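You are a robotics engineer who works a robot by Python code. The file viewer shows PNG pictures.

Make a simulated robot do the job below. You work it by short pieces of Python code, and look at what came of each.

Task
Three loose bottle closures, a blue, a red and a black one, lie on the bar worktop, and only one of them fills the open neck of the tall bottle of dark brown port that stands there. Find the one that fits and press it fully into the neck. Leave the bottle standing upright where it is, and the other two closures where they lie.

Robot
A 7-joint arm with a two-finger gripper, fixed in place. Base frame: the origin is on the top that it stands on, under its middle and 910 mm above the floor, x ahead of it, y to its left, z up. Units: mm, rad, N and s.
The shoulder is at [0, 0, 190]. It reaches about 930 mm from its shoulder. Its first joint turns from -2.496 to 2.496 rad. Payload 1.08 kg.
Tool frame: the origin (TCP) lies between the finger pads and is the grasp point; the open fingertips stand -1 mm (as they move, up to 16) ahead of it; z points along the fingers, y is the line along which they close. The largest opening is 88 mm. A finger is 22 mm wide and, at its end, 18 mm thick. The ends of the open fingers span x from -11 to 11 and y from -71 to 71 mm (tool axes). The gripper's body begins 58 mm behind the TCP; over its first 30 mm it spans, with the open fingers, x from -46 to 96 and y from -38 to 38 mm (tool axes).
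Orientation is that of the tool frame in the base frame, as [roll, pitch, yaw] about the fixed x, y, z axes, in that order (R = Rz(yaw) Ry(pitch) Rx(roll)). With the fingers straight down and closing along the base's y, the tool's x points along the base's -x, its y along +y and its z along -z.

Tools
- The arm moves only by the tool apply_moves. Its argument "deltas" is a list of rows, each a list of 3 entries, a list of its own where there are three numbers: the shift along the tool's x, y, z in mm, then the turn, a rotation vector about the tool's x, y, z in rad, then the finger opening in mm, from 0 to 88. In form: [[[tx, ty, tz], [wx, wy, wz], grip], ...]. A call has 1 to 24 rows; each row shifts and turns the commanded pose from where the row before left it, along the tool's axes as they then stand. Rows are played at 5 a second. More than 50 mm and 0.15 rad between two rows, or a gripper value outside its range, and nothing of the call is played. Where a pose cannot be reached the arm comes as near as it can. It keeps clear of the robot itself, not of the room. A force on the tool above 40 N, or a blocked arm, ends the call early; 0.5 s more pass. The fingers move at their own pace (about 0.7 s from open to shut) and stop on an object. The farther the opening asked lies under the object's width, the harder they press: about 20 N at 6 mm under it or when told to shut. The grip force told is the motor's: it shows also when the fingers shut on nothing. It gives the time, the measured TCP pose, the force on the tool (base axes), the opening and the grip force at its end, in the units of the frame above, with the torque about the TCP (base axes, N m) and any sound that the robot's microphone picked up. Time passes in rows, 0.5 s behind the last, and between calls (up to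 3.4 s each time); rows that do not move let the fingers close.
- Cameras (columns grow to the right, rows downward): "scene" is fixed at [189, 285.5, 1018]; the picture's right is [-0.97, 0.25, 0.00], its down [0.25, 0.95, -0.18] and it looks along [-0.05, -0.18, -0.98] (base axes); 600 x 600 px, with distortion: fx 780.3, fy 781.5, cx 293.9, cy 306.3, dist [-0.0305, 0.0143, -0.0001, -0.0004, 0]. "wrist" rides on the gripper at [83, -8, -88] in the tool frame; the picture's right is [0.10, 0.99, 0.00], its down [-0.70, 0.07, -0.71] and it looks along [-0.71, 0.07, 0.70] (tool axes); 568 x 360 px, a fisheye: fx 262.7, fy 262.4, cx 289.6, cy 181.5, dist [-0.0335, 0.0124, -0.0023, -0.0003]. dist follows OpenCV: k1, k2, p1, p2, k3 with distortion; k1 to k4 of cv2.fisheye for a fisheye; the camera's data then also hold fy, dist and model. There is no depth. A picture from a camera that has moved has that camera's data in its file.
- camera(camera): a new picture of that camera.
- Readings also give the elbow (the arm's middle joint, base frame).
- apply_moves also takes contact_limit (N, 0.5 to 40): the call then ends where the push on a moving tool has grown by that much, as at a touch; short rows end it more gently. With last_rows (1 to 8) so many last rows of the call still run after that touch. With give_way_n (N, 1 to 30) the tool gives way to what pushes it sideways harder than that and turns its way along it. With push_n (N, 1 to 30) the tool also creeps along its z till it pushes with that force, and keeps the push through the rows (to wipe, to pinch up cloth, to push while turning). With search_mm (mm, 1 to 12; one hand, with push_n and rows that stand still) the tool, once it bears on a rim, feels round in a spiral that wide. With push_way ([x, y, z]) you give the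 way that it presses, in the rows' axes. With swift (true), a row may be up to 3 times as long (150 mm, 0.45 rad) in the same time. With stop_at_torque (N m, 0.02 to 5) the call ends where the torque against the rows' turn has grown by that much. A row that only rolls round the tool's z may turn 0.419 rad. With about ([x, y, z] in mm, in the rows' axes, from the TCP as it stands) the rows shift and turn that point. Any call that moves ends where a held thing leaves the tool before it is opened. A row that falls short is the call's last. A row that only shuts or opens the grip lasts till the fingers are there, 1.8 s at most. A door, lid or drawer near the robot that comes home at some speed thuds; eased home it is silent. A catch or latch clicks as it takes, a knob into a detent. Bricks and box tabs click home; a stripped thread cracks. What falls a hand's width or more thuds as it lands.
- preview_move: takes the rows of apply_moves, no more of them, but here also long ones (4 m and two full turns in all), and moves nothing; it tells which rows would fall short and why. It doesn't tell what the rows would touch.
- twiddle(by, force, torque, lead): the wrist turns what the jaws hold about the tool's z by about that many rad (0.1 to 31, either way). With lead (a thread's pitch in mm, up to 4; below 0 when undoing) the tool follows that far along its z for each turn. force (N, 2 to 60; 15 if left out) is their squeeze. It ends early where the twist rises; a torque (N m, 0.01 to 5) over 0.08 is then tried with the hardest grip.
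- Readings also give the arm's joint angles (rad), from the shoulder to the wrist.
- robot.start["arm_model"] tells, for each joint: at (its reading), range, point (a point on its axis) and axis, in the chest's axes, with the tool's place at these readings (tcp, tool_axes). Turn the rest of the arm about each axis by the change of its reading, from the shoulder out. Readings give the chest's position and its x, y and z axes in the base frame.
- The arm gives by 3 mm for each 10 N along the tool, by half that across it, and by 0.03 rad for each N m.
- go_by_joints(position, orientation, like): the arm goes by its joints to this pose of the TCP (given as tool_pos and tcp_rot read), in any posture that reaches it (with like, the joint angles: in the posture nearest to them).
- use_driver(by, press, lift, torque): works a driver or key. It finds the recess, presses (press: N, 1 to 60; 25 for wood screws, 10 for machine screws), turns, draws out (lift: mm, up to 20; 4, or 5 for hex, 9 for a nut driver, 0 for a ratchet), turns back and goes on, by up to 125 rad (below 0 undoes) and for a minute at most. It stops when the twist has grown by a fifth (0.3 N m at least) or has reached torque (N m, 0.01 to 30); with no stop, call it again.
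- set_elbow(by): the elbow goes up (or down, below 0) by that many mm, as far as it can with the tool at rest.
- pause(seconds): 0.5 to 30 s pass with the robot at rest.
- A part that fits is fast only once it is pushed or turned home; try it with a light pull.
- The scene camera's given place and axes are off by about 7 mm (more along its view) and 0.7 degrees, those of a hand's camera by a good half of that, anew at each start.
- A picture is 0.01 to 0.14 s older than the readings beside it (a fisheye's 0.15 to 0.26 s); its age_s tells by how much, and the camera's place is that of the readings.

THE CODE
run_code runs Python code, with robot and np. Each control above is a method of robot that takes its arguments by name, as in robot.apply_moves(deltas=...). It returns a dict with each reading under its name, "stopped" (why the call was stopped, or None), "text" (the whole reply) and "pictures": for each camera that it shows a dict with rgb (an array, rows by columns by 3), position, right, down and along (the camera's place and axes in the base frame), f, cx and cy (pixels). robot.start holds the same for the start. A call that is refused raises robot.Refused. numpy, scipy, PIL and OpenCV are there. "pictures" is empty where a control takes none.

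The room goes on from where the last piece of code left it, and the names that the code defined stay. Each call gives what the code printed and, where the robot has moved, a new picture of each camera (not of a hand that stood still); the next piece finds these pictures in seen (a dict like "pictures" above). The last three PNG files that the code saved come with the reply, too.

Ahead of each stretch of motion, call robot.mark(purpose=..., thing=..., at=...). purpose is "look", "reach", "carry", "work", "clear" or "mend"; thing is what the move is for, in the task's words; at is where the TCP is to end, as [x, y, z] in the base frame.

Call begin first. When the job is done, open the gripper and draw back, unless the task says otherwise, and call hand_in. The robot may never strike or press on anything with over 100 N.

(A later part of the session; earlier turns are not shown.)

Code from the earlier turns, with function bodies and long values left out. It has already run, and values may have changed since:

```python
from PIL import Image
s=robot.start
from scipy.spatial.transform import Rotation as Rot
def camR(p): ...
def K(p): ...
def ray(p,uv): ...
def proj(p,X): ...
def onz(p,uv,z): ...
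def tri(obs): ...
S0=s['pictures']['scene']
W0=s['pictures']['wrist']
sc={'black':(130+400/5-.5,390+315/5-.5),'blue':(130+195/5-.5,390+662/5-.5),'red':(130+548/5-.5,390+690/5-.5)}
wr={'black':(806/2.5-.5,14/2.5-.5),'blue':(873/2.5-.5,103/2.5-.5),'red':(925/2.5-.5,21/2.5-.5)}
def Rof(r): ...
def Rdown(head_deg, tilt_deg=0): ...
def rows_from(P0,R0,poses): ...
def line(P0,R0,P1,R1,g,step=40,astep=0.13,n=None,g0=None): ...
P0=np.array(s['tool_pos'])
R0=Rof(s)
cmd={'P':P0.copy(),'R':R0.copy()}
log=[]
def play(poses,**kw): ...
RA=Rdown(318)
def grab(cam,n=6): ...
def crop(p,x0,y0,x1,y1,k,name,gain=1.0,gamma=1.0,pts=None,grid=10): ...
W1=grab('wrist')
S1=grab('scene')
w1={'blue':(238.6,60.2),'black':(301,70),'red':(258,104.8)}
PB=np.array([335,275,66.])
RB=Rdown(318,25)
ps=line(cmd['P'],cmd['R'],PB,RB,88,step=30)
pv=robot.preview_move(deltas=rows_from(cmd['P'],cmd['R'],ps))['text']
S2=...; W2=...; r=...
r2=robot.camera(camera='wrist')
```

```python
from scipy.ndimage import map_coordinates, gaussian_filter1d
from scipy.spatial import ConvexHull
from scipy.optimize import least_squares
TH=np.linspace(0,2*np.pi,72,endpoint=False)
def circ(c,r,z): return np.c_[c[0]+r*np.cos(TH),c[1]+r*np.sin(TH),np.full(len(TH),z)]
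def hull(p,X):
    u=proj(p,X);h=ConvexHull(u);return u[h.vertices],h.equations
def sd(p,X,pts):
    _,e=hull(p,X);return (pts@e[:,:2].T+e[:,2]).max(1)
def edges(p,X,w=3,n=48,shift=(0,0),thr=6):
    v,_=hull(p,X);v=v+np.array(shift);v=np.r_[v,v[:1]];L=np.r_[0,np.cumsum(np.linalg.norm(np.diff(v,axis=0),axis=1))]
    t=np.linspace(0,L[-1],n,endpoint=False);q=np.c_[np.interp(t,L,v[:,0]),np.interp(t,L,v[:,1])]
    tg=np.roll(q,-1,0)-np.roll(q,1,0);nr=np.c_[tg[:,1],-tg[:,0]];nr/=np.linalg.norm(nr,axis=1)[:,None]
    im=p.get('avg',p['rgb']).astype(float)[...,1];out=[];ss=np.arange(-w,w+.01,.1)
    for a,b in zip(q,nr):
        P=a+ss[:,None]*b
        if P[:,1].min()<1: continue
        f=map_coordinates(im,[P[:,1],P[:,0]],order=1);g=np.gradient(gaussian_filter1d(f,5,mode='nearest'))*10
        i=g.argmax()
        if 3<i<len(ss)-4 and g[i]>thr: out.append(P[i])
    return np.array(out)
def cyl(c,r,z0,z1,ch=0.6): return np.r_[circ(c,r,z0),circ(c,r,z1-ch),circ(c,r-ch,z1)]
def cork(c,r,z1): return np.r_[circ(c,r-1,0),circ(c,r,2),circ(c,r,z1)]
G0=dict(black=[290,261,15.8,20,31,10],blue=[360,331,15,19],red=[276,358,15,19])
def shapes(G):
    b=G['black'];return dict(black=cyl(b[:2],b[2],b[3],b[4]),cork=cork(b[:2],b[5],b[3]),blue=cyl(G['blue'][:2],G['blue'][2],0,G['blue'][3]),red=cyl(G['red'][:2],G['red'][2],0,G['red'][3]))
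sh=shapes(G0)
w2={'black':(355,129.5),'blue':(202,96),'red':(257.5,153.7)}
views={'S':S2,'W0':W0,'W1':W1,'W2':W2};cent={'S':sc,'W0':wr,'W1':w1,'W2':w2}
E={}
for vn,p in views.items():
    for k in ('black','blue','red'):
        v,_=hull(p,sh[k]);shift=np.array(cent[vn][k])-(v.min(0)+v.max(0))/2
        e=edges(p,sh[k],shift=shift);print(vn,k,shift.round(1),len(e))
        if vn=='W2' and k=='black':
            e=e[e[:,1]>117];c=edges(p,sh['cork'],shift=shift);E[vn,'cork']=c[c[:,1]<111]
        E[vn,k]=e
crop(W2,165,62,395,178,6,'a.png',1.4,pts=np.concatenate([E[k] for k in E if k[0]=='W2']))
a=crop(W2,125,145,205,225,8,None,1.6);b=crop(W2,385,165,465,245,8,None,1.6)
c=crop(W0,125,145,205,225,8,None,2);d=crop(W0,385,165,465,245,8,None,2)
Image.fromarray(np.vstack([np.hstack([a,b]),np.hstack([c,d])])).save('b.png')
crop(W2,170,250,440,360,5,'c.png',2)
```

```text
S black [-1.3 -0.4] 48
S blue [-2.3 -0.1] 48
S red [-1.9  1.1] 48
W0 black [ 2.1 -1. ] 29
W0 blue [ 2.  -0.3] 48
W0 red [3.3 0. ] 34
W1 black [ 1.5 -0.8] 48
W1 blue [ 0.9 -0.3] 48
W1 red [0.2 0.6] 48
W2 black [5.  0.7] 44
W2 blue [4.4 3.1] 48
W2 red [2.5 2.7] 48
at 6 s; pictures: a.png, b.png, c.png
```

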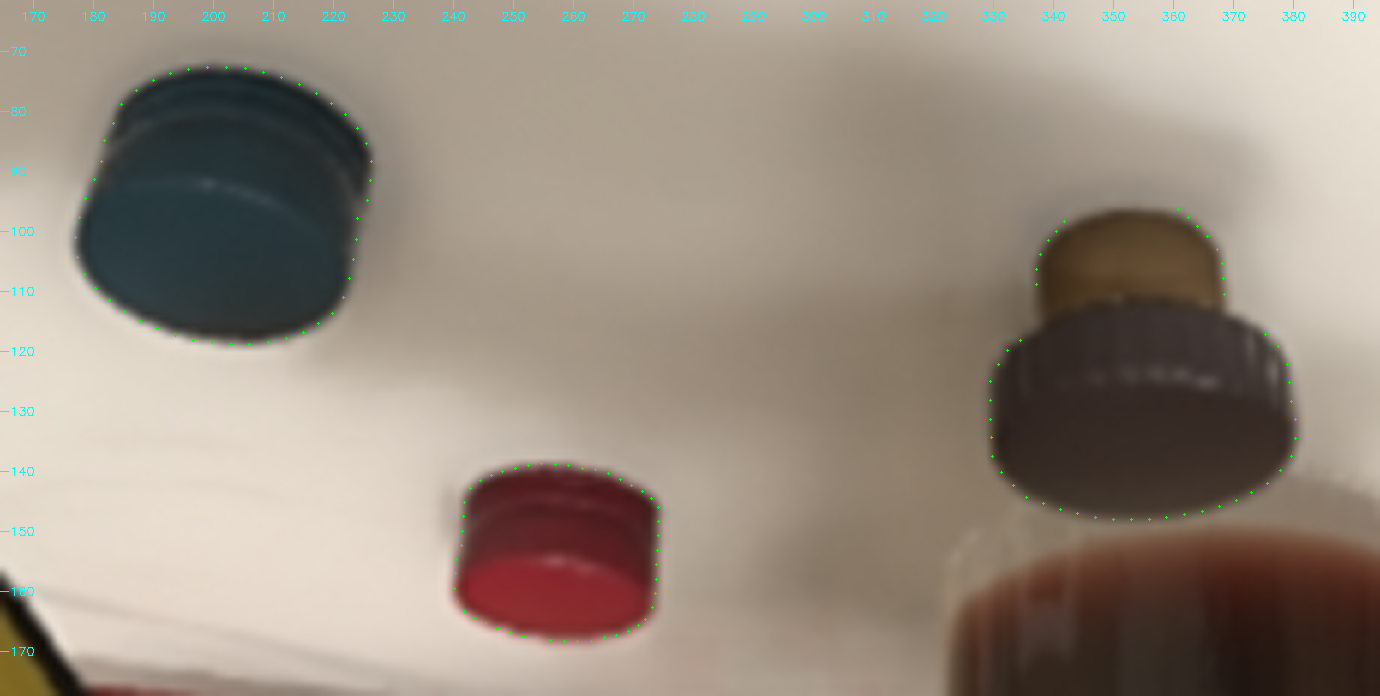

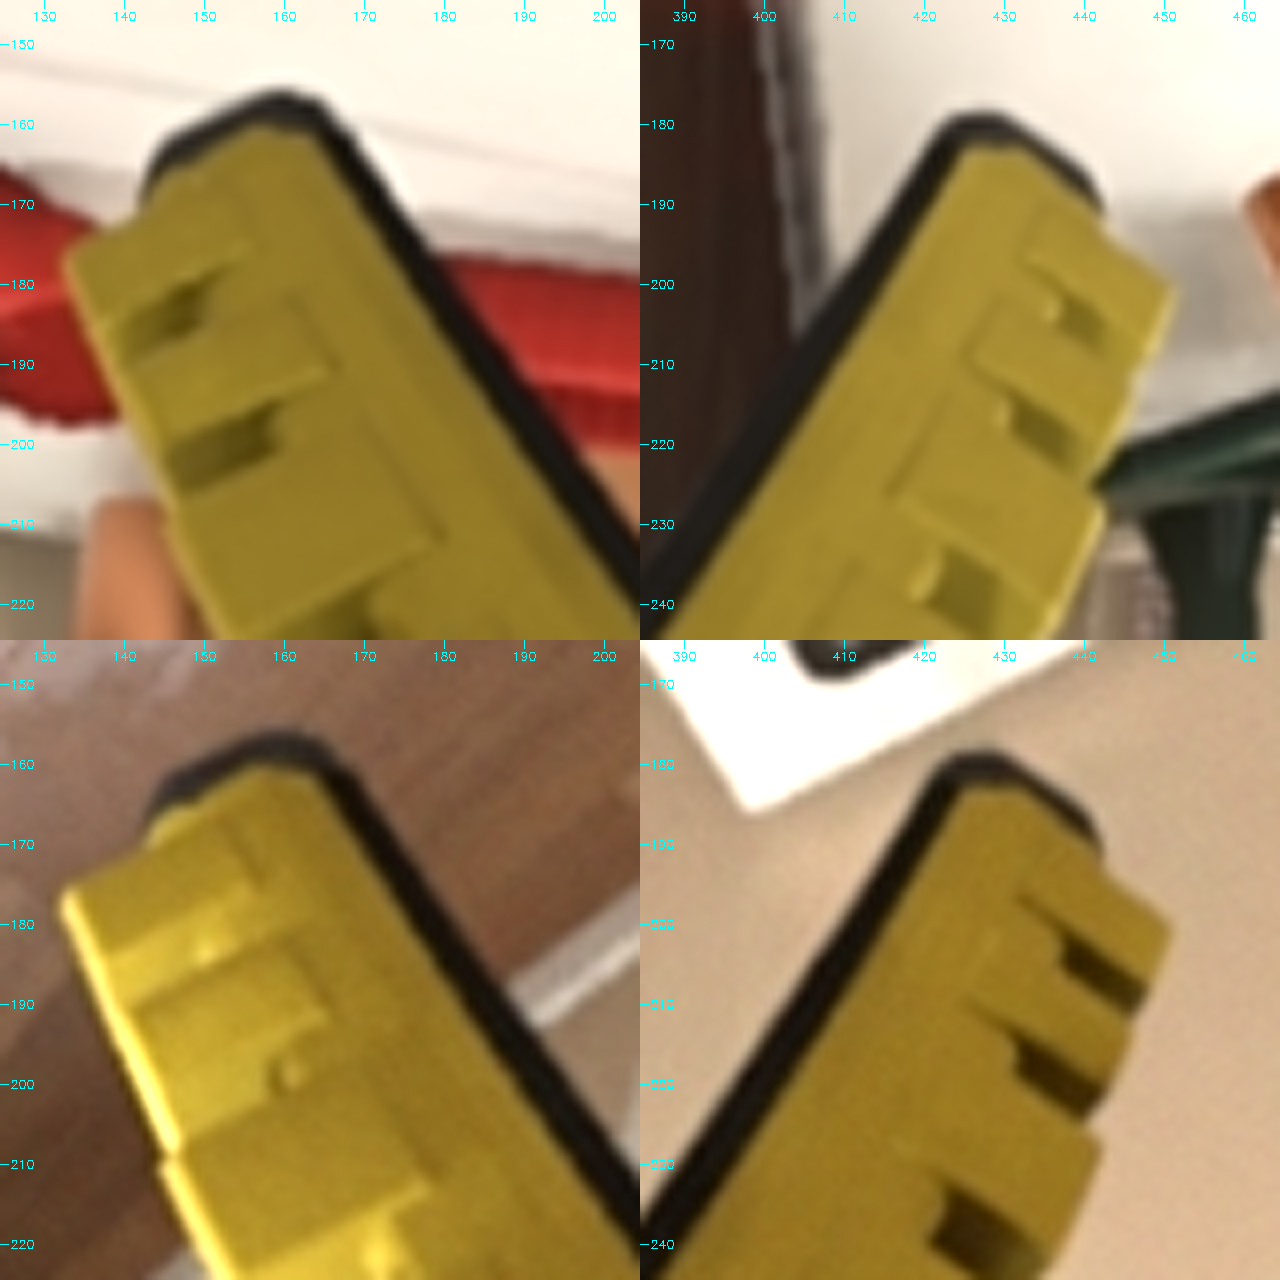

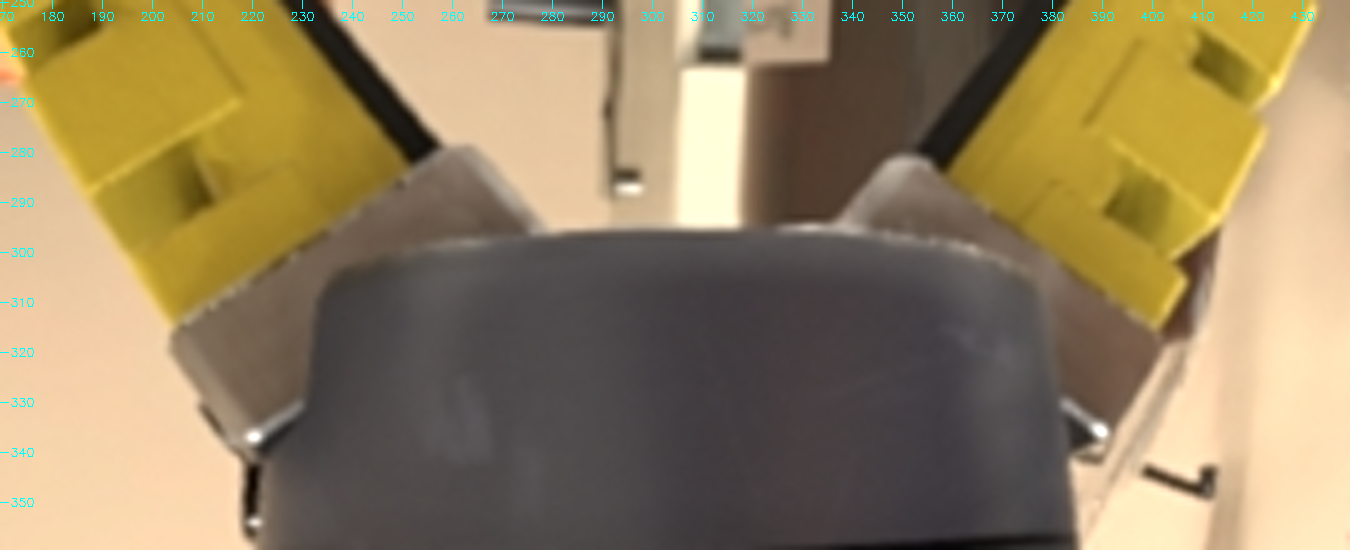

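```python
RCT=np.array([[0.1027,-0.7014,-0.7053],[0.9947,0.0727,0.0724],[0.0005,-0.709,0.7052]]);RCT=Rot.from_matrix(RCT).as_matrix()
PCT=np.array([83.,-8.3,-88.4])
def toolof(p):
    R=camR(p)@RCT.T;R=Rot.from_matrix(R).as_matrix();return p['position']-R@PCT,R
def setcam(p,P,R):
    q=dict(p);q['position']=P;q['right'],q['down'],q['along']=R.T;return q
def wcam(p,cw,dv=np.zeros(6)):
    P,R=toolof(p);P=P+dv[:3];R=R@Rot.from_rotvec(dv[3:]).as_matrix()
    return setcam(p,P+R@(PCT+cw[:3]),R@Rot.from_rotvec(cw[3:]).as_matrix()@RCT),P,R
def tcam(p,cw): return setcam(p,PCT+cw[:3],Rot.from_rotvec(cw[3:]).as_matrix()@RCT)
def scam(p,cs): return setcam(p,p['position']+cs[:3],Rot.from_rotvec(cs[3:]).as_matrix()@camR(p))
fs={'W0':[((-1,1),(78,493)),((1,1),(107.5,484))],'W1':[((1,1),(126,360.3)),((-1,1),(147.7,372)),((1,-1),(40.8,509.7)),((-1,-1),(63.5,523.2))],'W2':[((1,1),(188,411.3)),((-1,1),(201.3,419.3))]}
def unpack(x):
    d={};i=0
    for k,n in (('cw',6),('cs',6),('W0',6),('W1',6),('W2',6),('black',6),('blue',4),('red',4),('tip',3),('b2',3),('neck',3),('bias',2)):
        d[k]=x[i:i+n];i+=n
    return d
def res(x,verb=False):
    d=unpack(x);sh=shapes(d);o=[]
    cams={'S':scam(S2,d['cs'])};tools={}
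    for v in('W0','W1','W2'):
        cams[v],P,R=wcam(views[v],d['cw'],d[v]);tools[v]=(P,R);o.append(d[v]/[.6,.6,.6,.002,.002,.002])
    o+= [d['cw']/[2.5,2.5,2.5,.005,.005,.005],d['cs']/[5,5,9,.008,.008,.008],d['bias']/.3]
    for (v,k),e in E.items():
        q=sd(cams[v],sh[k],e)-d['bias'][0 if v=='S' else 1];o.append(q/0.6)
        if verb: print(v,k,q.mean().round(2),q.std().round(2))
    tc=tcam(W2,d['cw'])
    q=np.r_[proj(tc,d['tip']*[1,-1,1])-(132.3,176.3),proj(tc,d['tip'])-(451.3,200.3),proj(tc,d['b2']*[1,-1,1])-(220.4,336.8),proj(tc,d['b2'])-(389.6,335.8)];o.append(q/0.6)
    if verb: print(q.round(1))
    o.append((d['tip']-[11,70.5,-12])/[.7,1,10]);o.append((d['b2']-[11,22,-70])/[4,10,20])
    for v,l in fs.items():
        P,R=tools[v]
        for sg,uv in l:
            q=proj(cams['S'],P+R@(d['tip']*[sg[0],sg[1],1]))-uv;o.append(q/0.7)
            if verb: print(v,sg,q.round(1))
    q=np.r_[proj(cams['S'],d['neck'])-(268.2,456.7),proj(cams['W1'],d['neck'])-(336,256.3)];o.append(q/0.5)
    if verb: print(q.round(1))
    return np.concatenate(o)
x0=np.r_[np.zeros(30),G0['black'],G0['blue'],G0['red'],[11,70.5,-12],[11,22,-70],[212,283,295],0,0]
sol=least_squares(res,x0,x_scale='jac',loss='soft_l1')
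res(sol.x,True);D=unpack(sol.x);SD=unpack(np.sqrt(np.diag(np.linalg.inv(sol.jac.T@sol.jac))))
np.set_printoptions(suppress=True,precision=3)
for k in D: print(k,D[k],SD[k])
for v in('W0','W1','W2'): print(toolof(views[v])[0])
```

```text
S black -0.05 0.13
S blue -0.13 0.51
S red 0.14 0.33
W0 black 0.05 0.14
W0 blue 0.04 0.14
W0 red 0.02 0.1
W1 black -0.06 0.17
W1 blue 0.04 0.12
W1 red -0.12 0.11
W2 cork 0.04 0.26
W2 black 0.06 0.12
W2 blue -0.0 0.16
W2 red -0.01 0.14
[-0.   0.4 -0.3 -0.4 -0.   0.2 -0.1 -0.2]
W0 (-1, 1) [-0.5 -0.5]
W0 (1, 1) [2.4 0.3]
W1 (1, 1) [-0.1  0.1]
W1 (-1, 1) [-0.   0.2]
W1 (1, -1) [0.1 0.6]
W1 (-1, -1) [-0.4 -0.3]
W2 (1, 1) [-0.4 -0.2]
W2 (-1, 1) [-0.1 -0.7]
[-0.  0.  0. -0.]
cw [ 1.528 -4.737  3.431 -0.001 -0.005 -0.004] [0.609 0.485 1.236 0.002 0.002 0.003]
cs [ 0.839  3.199  2.017 -0.002  0.003  0.007] [1.936 1.613 3.799 0.002 0.002 0.003]
W0 [ 0.439  0.334 -0.062 -0.001 -0.     0.   ] [0.675 0.553 0.586 0.002 0.002 0.002]
W1 [-1.359 -0.077  0.186  0.    -0.002 -0.   ] [0.703 0.454 0.594 0.002 0.002 0.002]
W2 [ 0.192 -0.281 -0.486 -0.001  0.001  0.001] [0.577 0.558 0.736 0.002 0.002 0.002]
black [289.764 261.718  16.462  17.688  25.994  10.901] [0.654 0.586 0.149 0.425 0.304 0.178]
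blue [360.168 332.265  15.021  15.904] [0.729 0.644 0.144 0.239]
red [275.491 360.734  15.168  15.449] [0.723 0.663 0.154 0.286]
tip [ 10.929  71.921 -16.22 ] [0.261 0.417 1.113]
b2 [ 12.715  23.692 -73.329] [1.894 0.628 1.227]
neck [211.311 285.782 291.197] [0.887 0.695 1.175]
bias [-0.156 -0.264] [0.109 0.085]
[321.414 206.434 477.604]
[351.817 236.686 326.544]
[333.871 274.287  67.543]
at 6 s; pictures: none, as the robot has not moved
```

```python
RG=Rdown(336,15);PG=np.array([289.8,261.7,23.5]);Ppre=PG-28*RG[:,2]
ps=line(cmd['P'],cmd['R'],Ppre,RG,56,n=4)
full=ps+[(PG,RG,56),(PG+[8,-3,320],RG,30),(np.array([211.3,285.8,335]),RG,30),(np.array([211.3,285.8,290]),RG,30)]
pv=robot.preview_move(deltas=rows_from(cmd['P'],cmd['R'],full))['text'];print(pv)
if pv.startswith('every'):
    robot.mark(purpose='reach',thing='black closure',at=PG.tolist())
    r=play(ps)
    W3=grab('wrist',8);S3=grab('scene')
    c,P,R=wcam(W3,D['cw']);print(Ppre,P,Rot.from_matrix(RG.T@R).as_rotvec())
    b=D['black']
    crop(W3,200,90,390,260,6,'a.png',1.6,pts=proj(c,np.r_[circ(b,b[2],b[3]),circ(b,b[2],b[4]),circ(b,b[5]-1,0)]))
    crop(S3,130,390,320,520,6,'b.png',1.4)
```

```text
every row is in reach
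time: 7.5
tool_pos: [295.7, 258.2, 51.3]
tcp_rot: [3.139, 0.266, -0.419]
contact_force: [-0.3, -0.5, -0.2]
moment: [-0.02, 0.0, -0.01]
grip_width: 57.6
grasp_force: 2.9
joint angles: [-0.874, 0.318, 0.342, 0.401, -0.312, 0.232, -2.135]
elbow: [292.2, 159.0, 416.2]
joints allow a turn about the tool's z of: [5.585, -0.873]
chest position: [-0.4, 0.7, 275.4]
chest axes: [[1.0, 0.0, 0.0], [0.0, 1.0, 0.0], [0.0, 0.0, 1.0]]
[296.42  258.752  50.546] [295.115 258.302  51.426] [-0.004 -0.002 -0.   ]
at 8 s; pictures: scene, wrist, a.png, b.png
```

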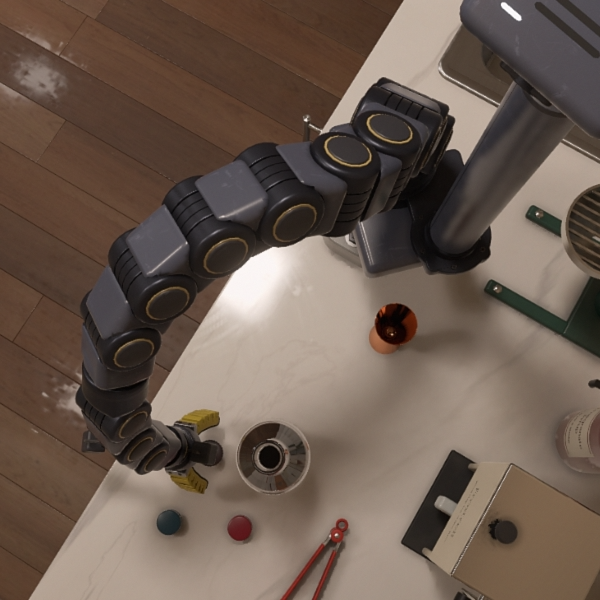

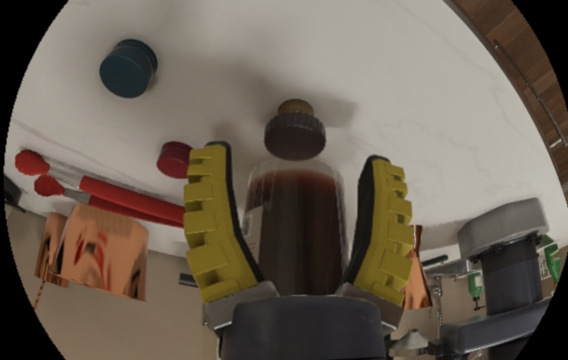

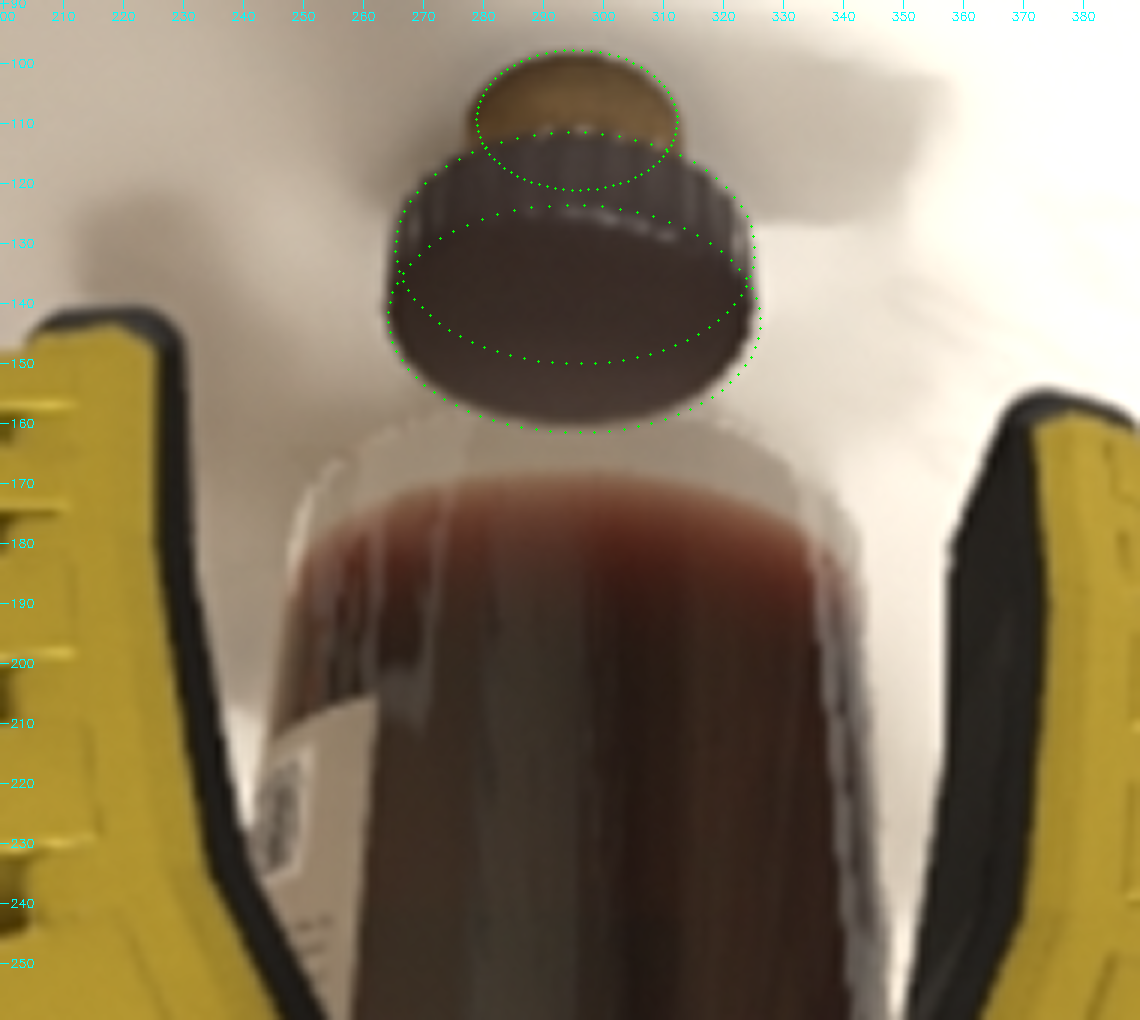

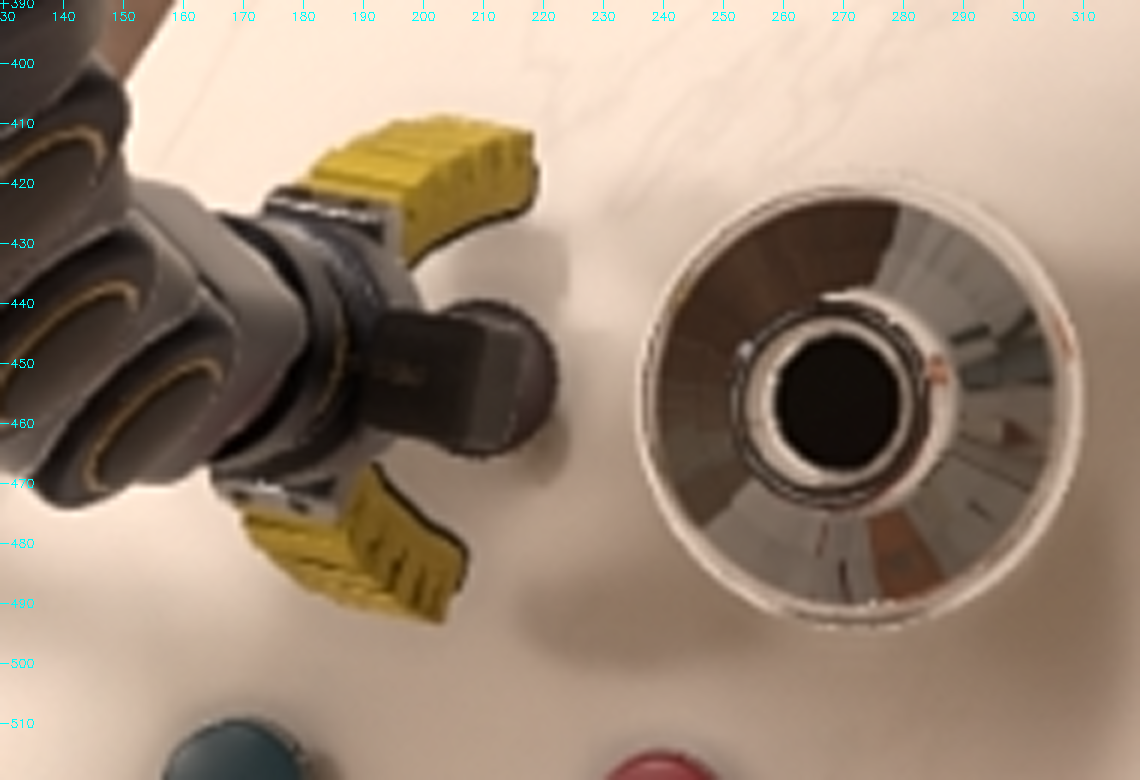

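```python
PGc=np.array([290.5,262.1,22.3])
robot.mark(purpose='reach',thing='black closure',at=PGc.tolist())
ps=line(cmd['P'],cmd['R'],PGc,RG,56,n=3)+[(PGc,RG,56),(PGc,RG,0),(PGc,RG,0)]
r=play(ps)
W4=grab('wrist',8);S4=grab('scene')
c,P,R=wcam(W4,D['cw']);print(P,Rot.from_matrix(RG.T@R).as_rotvec())
crop(W4,200,100,390,300,5,'a.png',1.8,pts=proj(c,np.r_[circ(b,b[2],b[3]),circ(b,b[2],b[4]),circ(b,b[5]-1,0)]))
crop(S4,130,390,320,520,6,'b.png',1.4)
```

```text
time: 9.4
tool_pos: [288.9, 260.0, 24.4]
tcp_rot: [3.14, 0.266, -0.419]
contact_force: [0.5, 0.9, 3.0]
mean force: [0.06, -0.16, 1.58]
moment: [0.04, 0.03, -0.02]
grip_width: 26.2
grasp_force: 21.9
joint angles: [-0.908, 0.342, 0.36, 0.398, -0.297, 0.211, -2.161]
elbow: [295.9, 165.0, 395.8]
joints allow a turn about the tool's z of: [5.585, -0.873]
chest position: [-0.4, 0.7, 275.4]
chest axes: [[1.0, 0.0, 0.0], [0.0, 1.0, 0.0], [0.0, 0.0, 1.0]]
[289.685 261.209  26.237] [-0.003 -0.004  0.001]
at 9 s; pictures: scene, wrist, a.png, b.png
```

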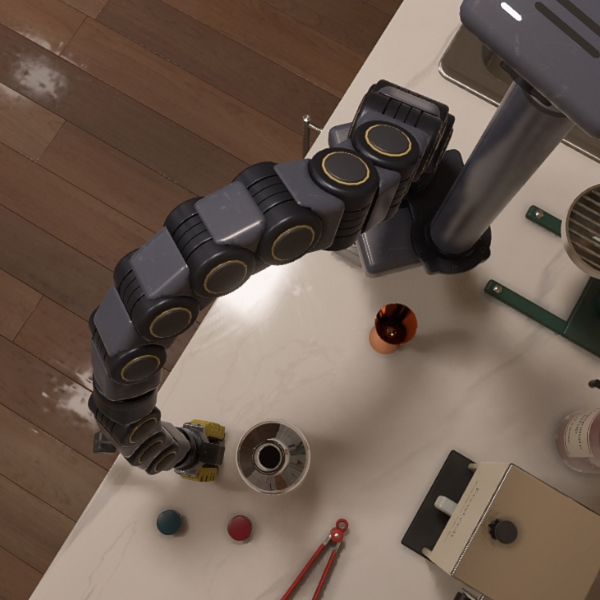

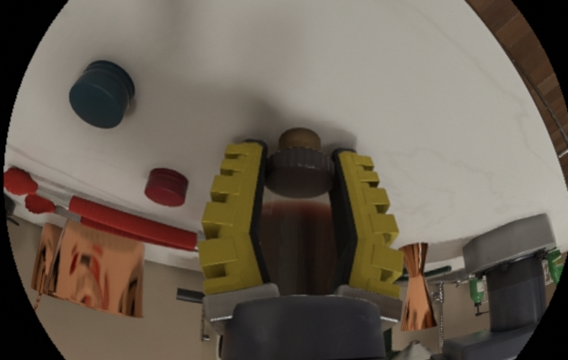

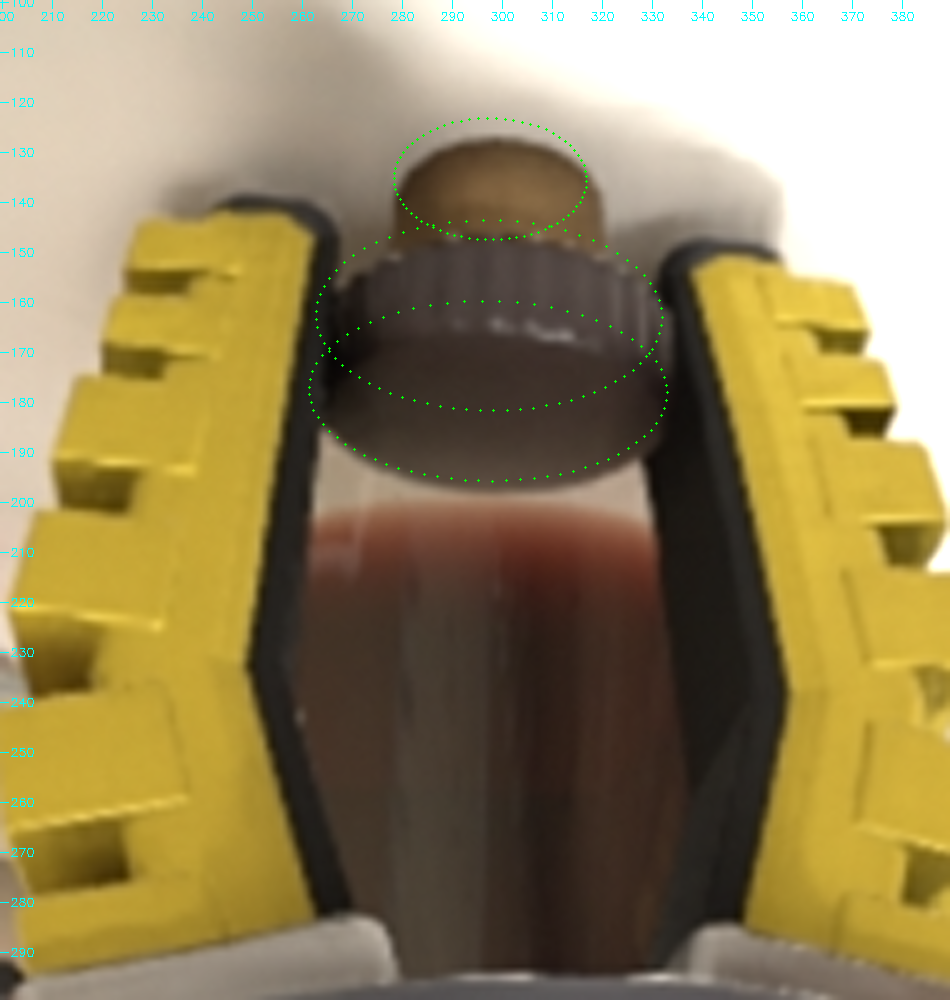

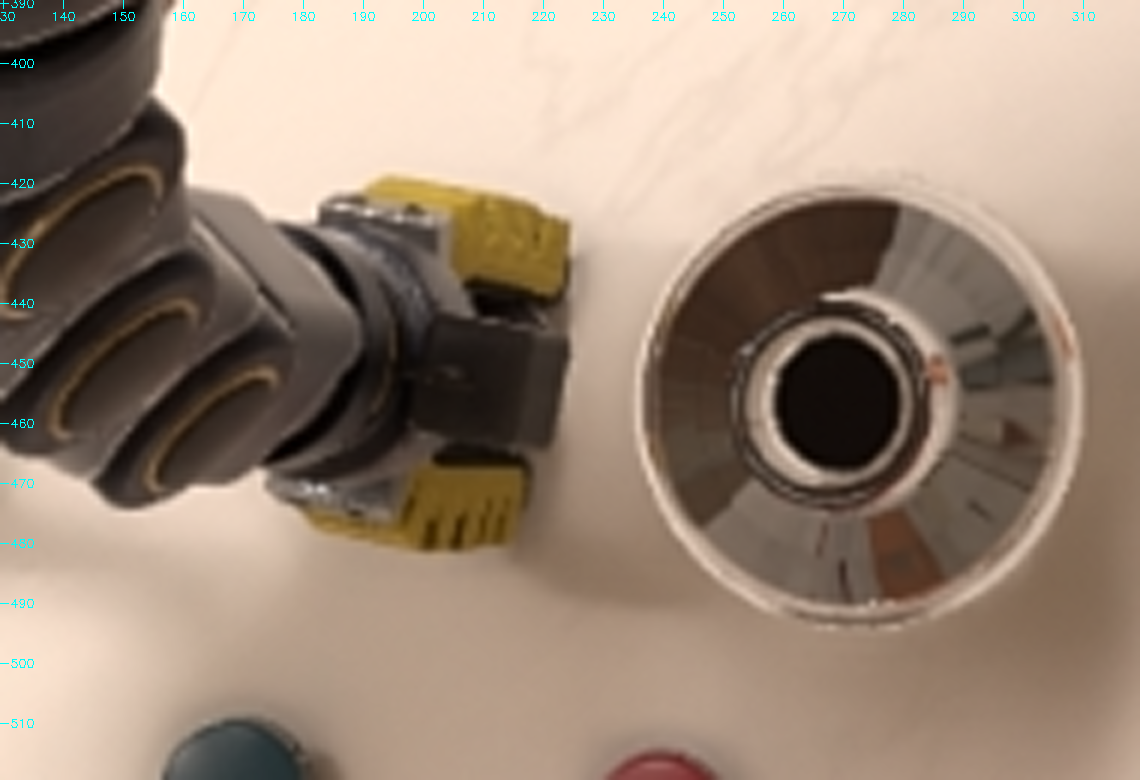

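```python
from scipy.interpolate import PchipInterpolator
def curve(pts,step=30):
    pts=np.array(pts,float);L=np.r_[0,np.cumsum(np.linalg.norm(np.diff(pts,axis=0),axis=1))]
    n=int(np.ceil(L[-1]/step));t=np.arange(1,n+1)/n;t=0.25*t+0.75*(3*t**2-2*t**3)
    return PchipInterpolator(L,pts)(t*L[-1])
PH=np.array([212,286.2,331.])
pts=curve([cmd['P'],[295,260,100],[292,261,240],[276,266,316],[246,275,344],[220,283.5,341],PH],28)
ps=[(p,RG,0) for p in pts];print(pts)
pv=robot.preview_move(deltas=rows_from(cmd['P'],cmd['R'],ps))['text'];print(pv)
if pv.startswith('every'):
    robot.mark(purpose='carry',thing='black closure',at=PH.tolist())
    r=play(ps)
    W5=grab('wrist',10);S5=grab('scene')
    c,P,R=wcam(W5,D['cw']);print(P,Rot.from_matrix(RG.T@R).as_rotvec())
    n=D['neck']
    crop(W5,235,60,355,210,7,'a.png',1.5,pts=proj(c,np.r_[circ(n,10.8,n[2]),circ(n,15,n[2])]))
    crop(W5,250,70,340,150,12,'b.png',1.4)
    crop(S5,170,380,340,530,6,'c.png',1.4)
```

```text
[[291.433 261.673  33.164]
 [292.908 260.988  51.458]
 [294.418 260.277  75.951]
 [294.995 260.002 105.416]
 [294.765 260.079 138.718]
 [294.139 260.289 174.562]
 [293.09  260.639 211.511]
 [291.488 261.166 248.256]
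 [285.758 262.969 285.141]
 [276.223 265.931 315.484]
 [257.134 271.608 339.676]
 [235.126 278.493 343.464]
 [218.454 284.017 340.231]
 [212.    286.2   331.   ]]
every row is in reach
time: 12.6
tool_pos: [211.4, 286.2, 331.9]
tcp_rot: [3.139, 0.266, -0.42]
contact_force: [1.0, -0.1, -0.3]
moment: [0.0, 0.0, -0.01]
grip_width: 25.5
grasp_force: 22.3
joint angles: [-1.004, 0.086, 0.227, 0.387, -0.185, 0.461, -1.785]
elbow: [176.1, 114.6, 611.7]
joints allow a turn about the tool's z of: [3.665, -1.396]
chest position: [-0.4, 0.7, 275.4]
chest axes: [[1.0, 0.0, 0.0], [0.0, 1.0, 0.0], [0.0, 0.0, 1.0]]
[212.358 285.837 332.385] [-0.003 -0.004 -0.001]
at 13 s; pictures: scene, wrist, a.png, b.png, c.png
```

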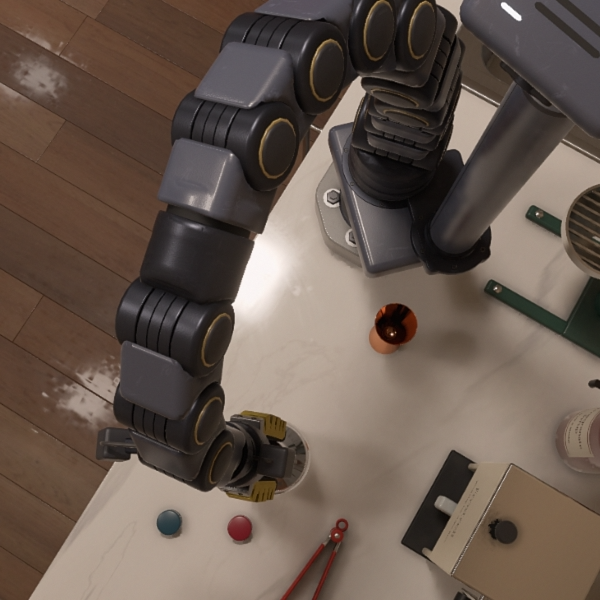

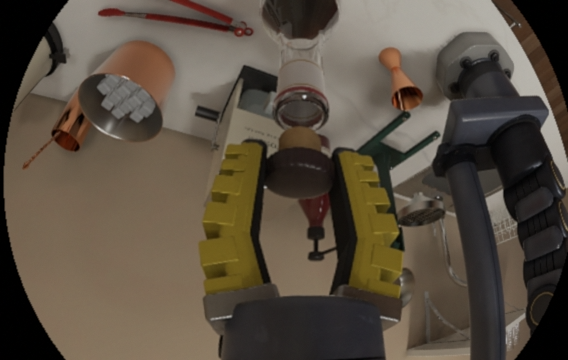

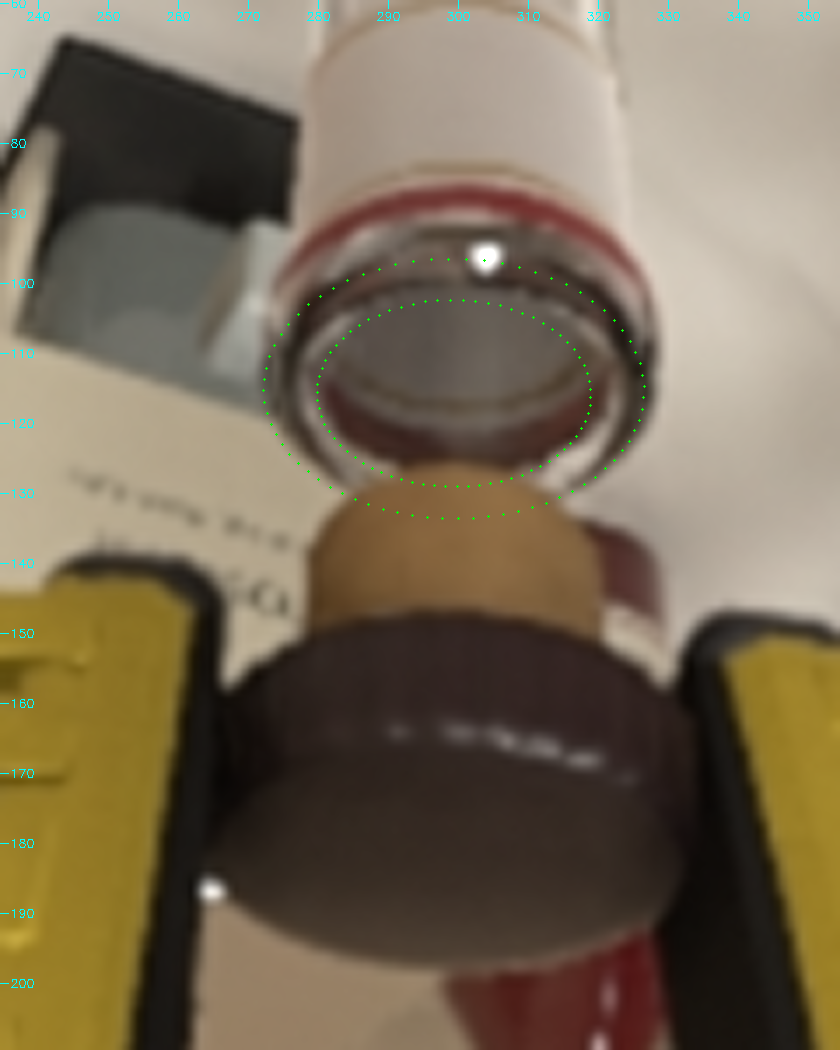

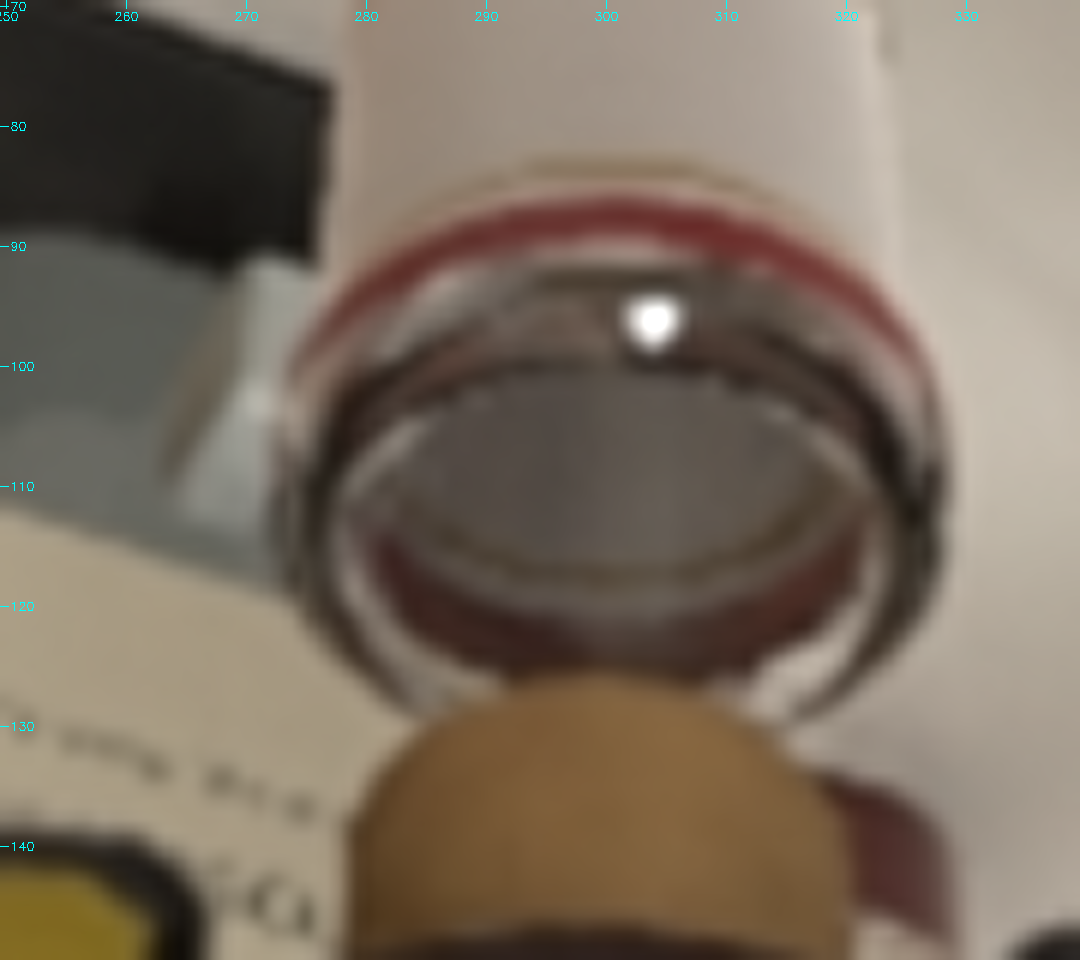

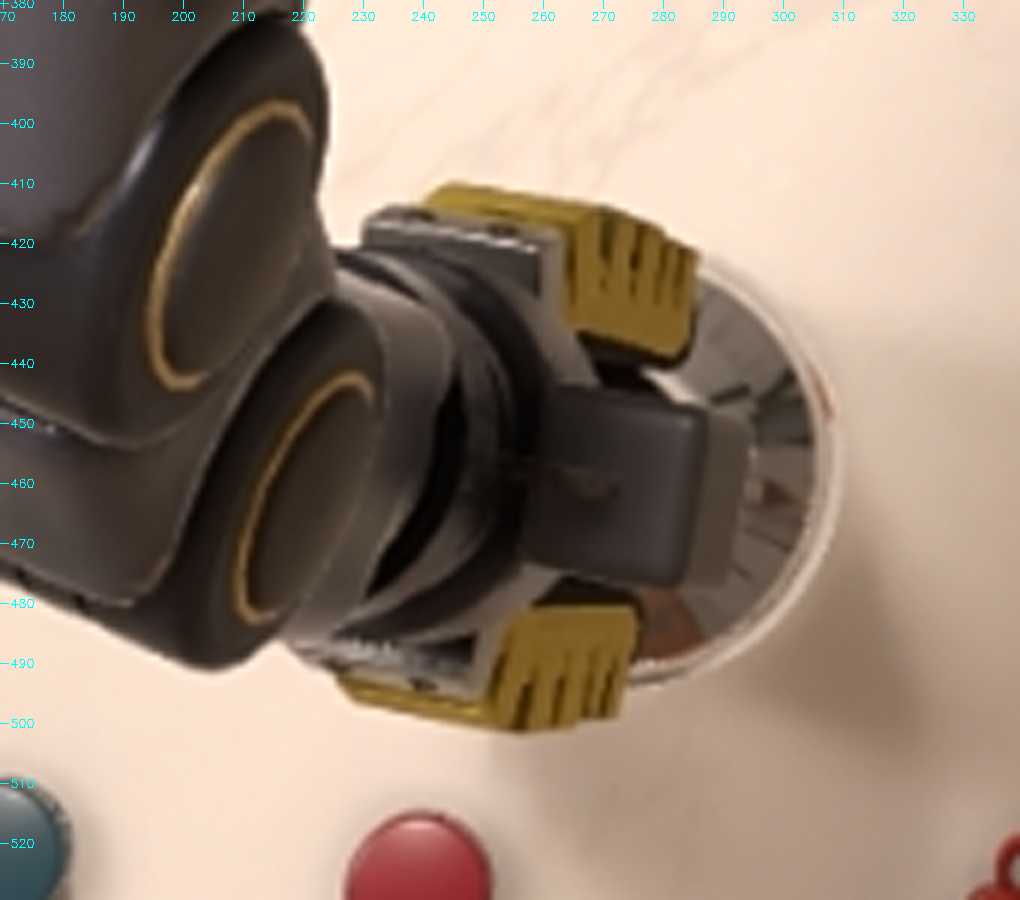

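```python
def seek(p,curvepts,sign,w=2.5,ch=1,thr=3,idx=None):
    q=np.array(curvepts);cen=q.mean(0)
    tg=np.roll(q,-1,0)-np.roll(q,1,0);nr=np.c_[tg[:,1],-tg[:,0]];nr/=np.linalg.norm(nr,axis=1)[:,None]
    nr*=np.sign(((q-cen)*nr).sum(1))[:,None]
    im=p['avg'].astype(float)[...,ch];out=[];ss=np.arange(-w,w+.01,.1)
    for a,bb in zip(q,nr):
        Pp=a+ss[:,None]*bb;f=map_coordinates(im,[Pp[:,1],Pp[:,0]],order=1);g=sign*np.gradient(gaussian_filter1d(f,5,mode='nearest'))*10
        i=g.argmax()
        if 3<i<len(ss)-4 and g[i]>thr: out.append(Pp[i])
    return np.array(out)
c5,P5,R5=wcam(W5,D['cw'])
def stp(x):
    Rr=Rot.from_rotvec([x[3],x[4],0]).as_matrix();f=lambda X:(X-[0,0,22])@Rr.T+x[:3]
    return f(cyl([0,0],b[2],b[3],b[4])),f(cork([0,0],b[5],b[3])),f(np.zeros((1,3)))[0]
def fitstop(W,c,x,sig=.1):
    for it in range(3):
        H,C,_=stp(x);eh=edges(c,H,n=72,thr=4);ec=edges(c,C,n=72,thr=4);ec=ec[ec[:,1]<147]
        eh=eh[(eh[:,0]>268)&(eh[:,0]<330)]
        f=lambda x:np.r_[sd(c,stp(x)[0],eh)-D['bias'][1],sd(c,stp(x)[1],ec)-D['bias'][1],x[3:]/sig*.5]
        so=least_squares(f,x,loss='soft_l1',f_scale=.3);x=so.x
    return x,np.r_[eh,ec],np.std(so.fun)
for sig in (.1,.002):
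    x5,e5,er=fitstop(W5,c5,np.r_[P5+[0.5,-0.3,-2],0,0],sig);print('held',x5,x5[:3]-P5,'tip',stp(x5)[2],er)
c4,P4,R4=wcam(W4,D['cw'])
x4,e4,er=fitstop(W4,c4,np.r_[P4+[0.5,-0.3,-2],0,0]);print('at grasp',x4,x4[:3]-P4,er)
cS=scam(S2,D['cs']);c1=wcam(W1,D['cw'],D['W1'])[0]
print(tri([(cS,(268.2,456.7)),(c5,(300.3,114.3))]),tri([(cS,(268.2,456.7)),(c5,(300.3,114.3)),(c1,(336,256.3))]))
def ang(c,a,bb): return np.arccos(ray(c,a)@ray(c,bb))
for nm,c,a,bb in (('lip W5',c5,(272.3,111),(328.3,111)),('lip W1',c1,(319.5,254.5),(351.2,251)),('lip S',cS,(268.2,439.3),(268.2,474.6)),('lip S',cS,(251,456.7),(285,456.7))):
    print(nm,2*np.sin(ang(c,a,bb)/2)*np.linalg.norm(c['position']-D['neck']+[0,0,3]))
m4=(onz(cS,(224.5,425.3),19)+onz(cS,(215,480),19))/2;m5=(onz(cS,(286,421.5),327)+onz(cS,(272.3,499),327))/2
print('scene: tips-stopper',m4-onz(cS,(209.3,452.4),24),'tips-neck',m5-onz(cS,(268.2,456.7),291),m4,m5)
crop(W5,235,60,355,210,7,'a.png',1.5,pts=e5)
```

```text
held [211.218 286.009 328.97   -0.004   0.009] [-1.14   0.172 -3.415] tip [211.014 285.923 306.971] 0.6731349534732656
held [211.1   286.006 328.848  -0.      0.001] [-1.259  0.17  -3.538] tip [211.078 286.002 306.848] 0.6539026560764223
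at grasp [288.4   261.442  23.009  -0.008   0.02 ] [-1.285  0.233 -3.228] 0.3634903272528241
(array([211.264, 285.518, 289.586]), [array([ 0. , -0.3]), array([-0.4,  0. ])]) (array([211.486, 285.551, 290.713]), [array([-0.2, -0.2]), array([-0.6,  1.2]), array([ 0.1, -0.6])])
lip W5 31.253137190050953
lip W1 31.557188177831954
lip S 31.97135425517054
lip S 31.321797580423766
scene: tips-stopper [-12.305   3.179  -5.   ] tips-neck [-9.716  5.171 36.   ] [277.344 264.756  19.   ] [201.575 290.934 327.   ]
at 13 s; pictures: a.png
```

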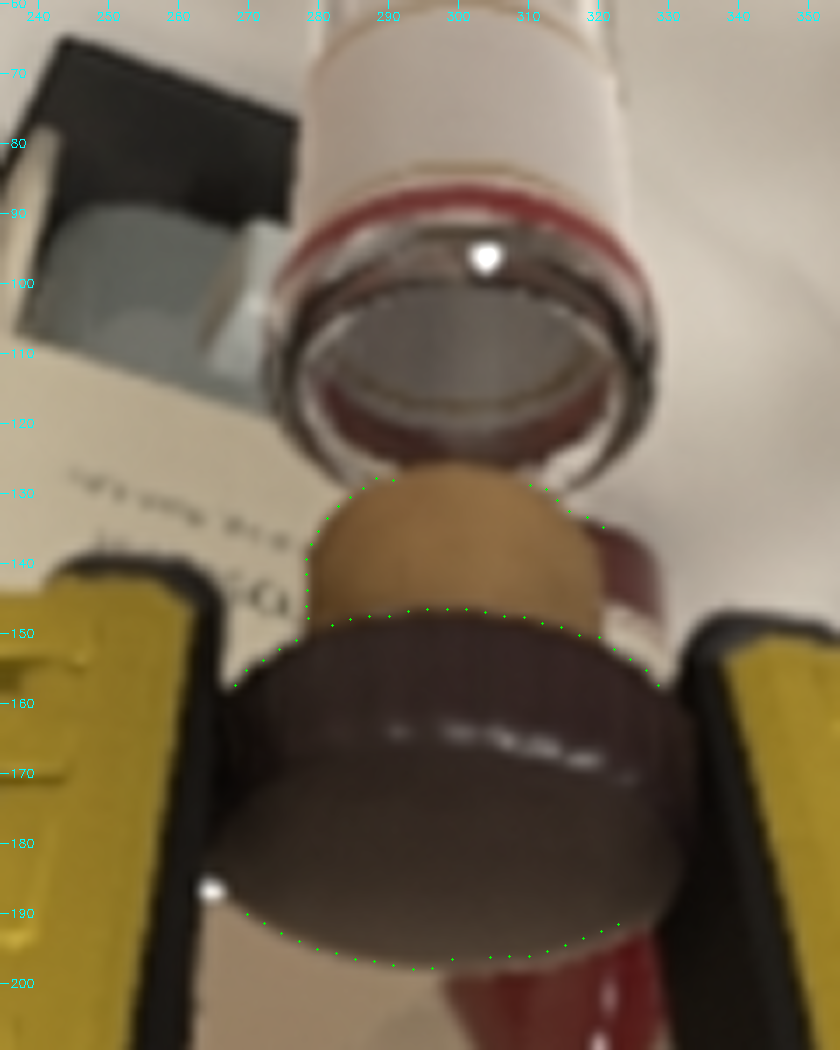

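```python
XY=np.array([211.5,285.7])
robot.mark(purpose='carry',thing='black closure',at=[XY[0],XY[1],300])
ps=[(np.r_[XY,z],RG,0) for z in (326,321,317,314.5,312.5,310.5,308.5,306.5,304.5,302.5,300)]
r=play(ps,contact_limit=4)
W6=grab('wrist',8);S6=grab('scene')
crop(W6,235,70,365,215,7,'a.png',1.5)
crop(S6,170,380,340,530,6,'c.png',1.4)
```

```text
time: 15.2
tool_pos: [211.1, 285.6, 301.8]
tcp_rot: [3.138, 0.268, -0.422]
contact_force: [0.7, -0.3, 1.1]
moment: [0.03, -0.01, 0.01]
grip_width: 25.5
grasp_force: 21.6
joint angles: [-0.979, 0.094, 0.234, 0.415, -0.202, 0.419, -1.792]
elbow: [185.7, 118.3, 597.3]
joints allow a turn about the tool's z of: [3.491, -1.571]
chest position: [-0.4, 0.7, 275.4]
chest axes: [[1.0, 0.0, 0.0], [0.0, 1.0, 0.0], [0.0, 0.0, 1.0]]
at 15 s; pictures: scene, wrist, a.png, c.png
```

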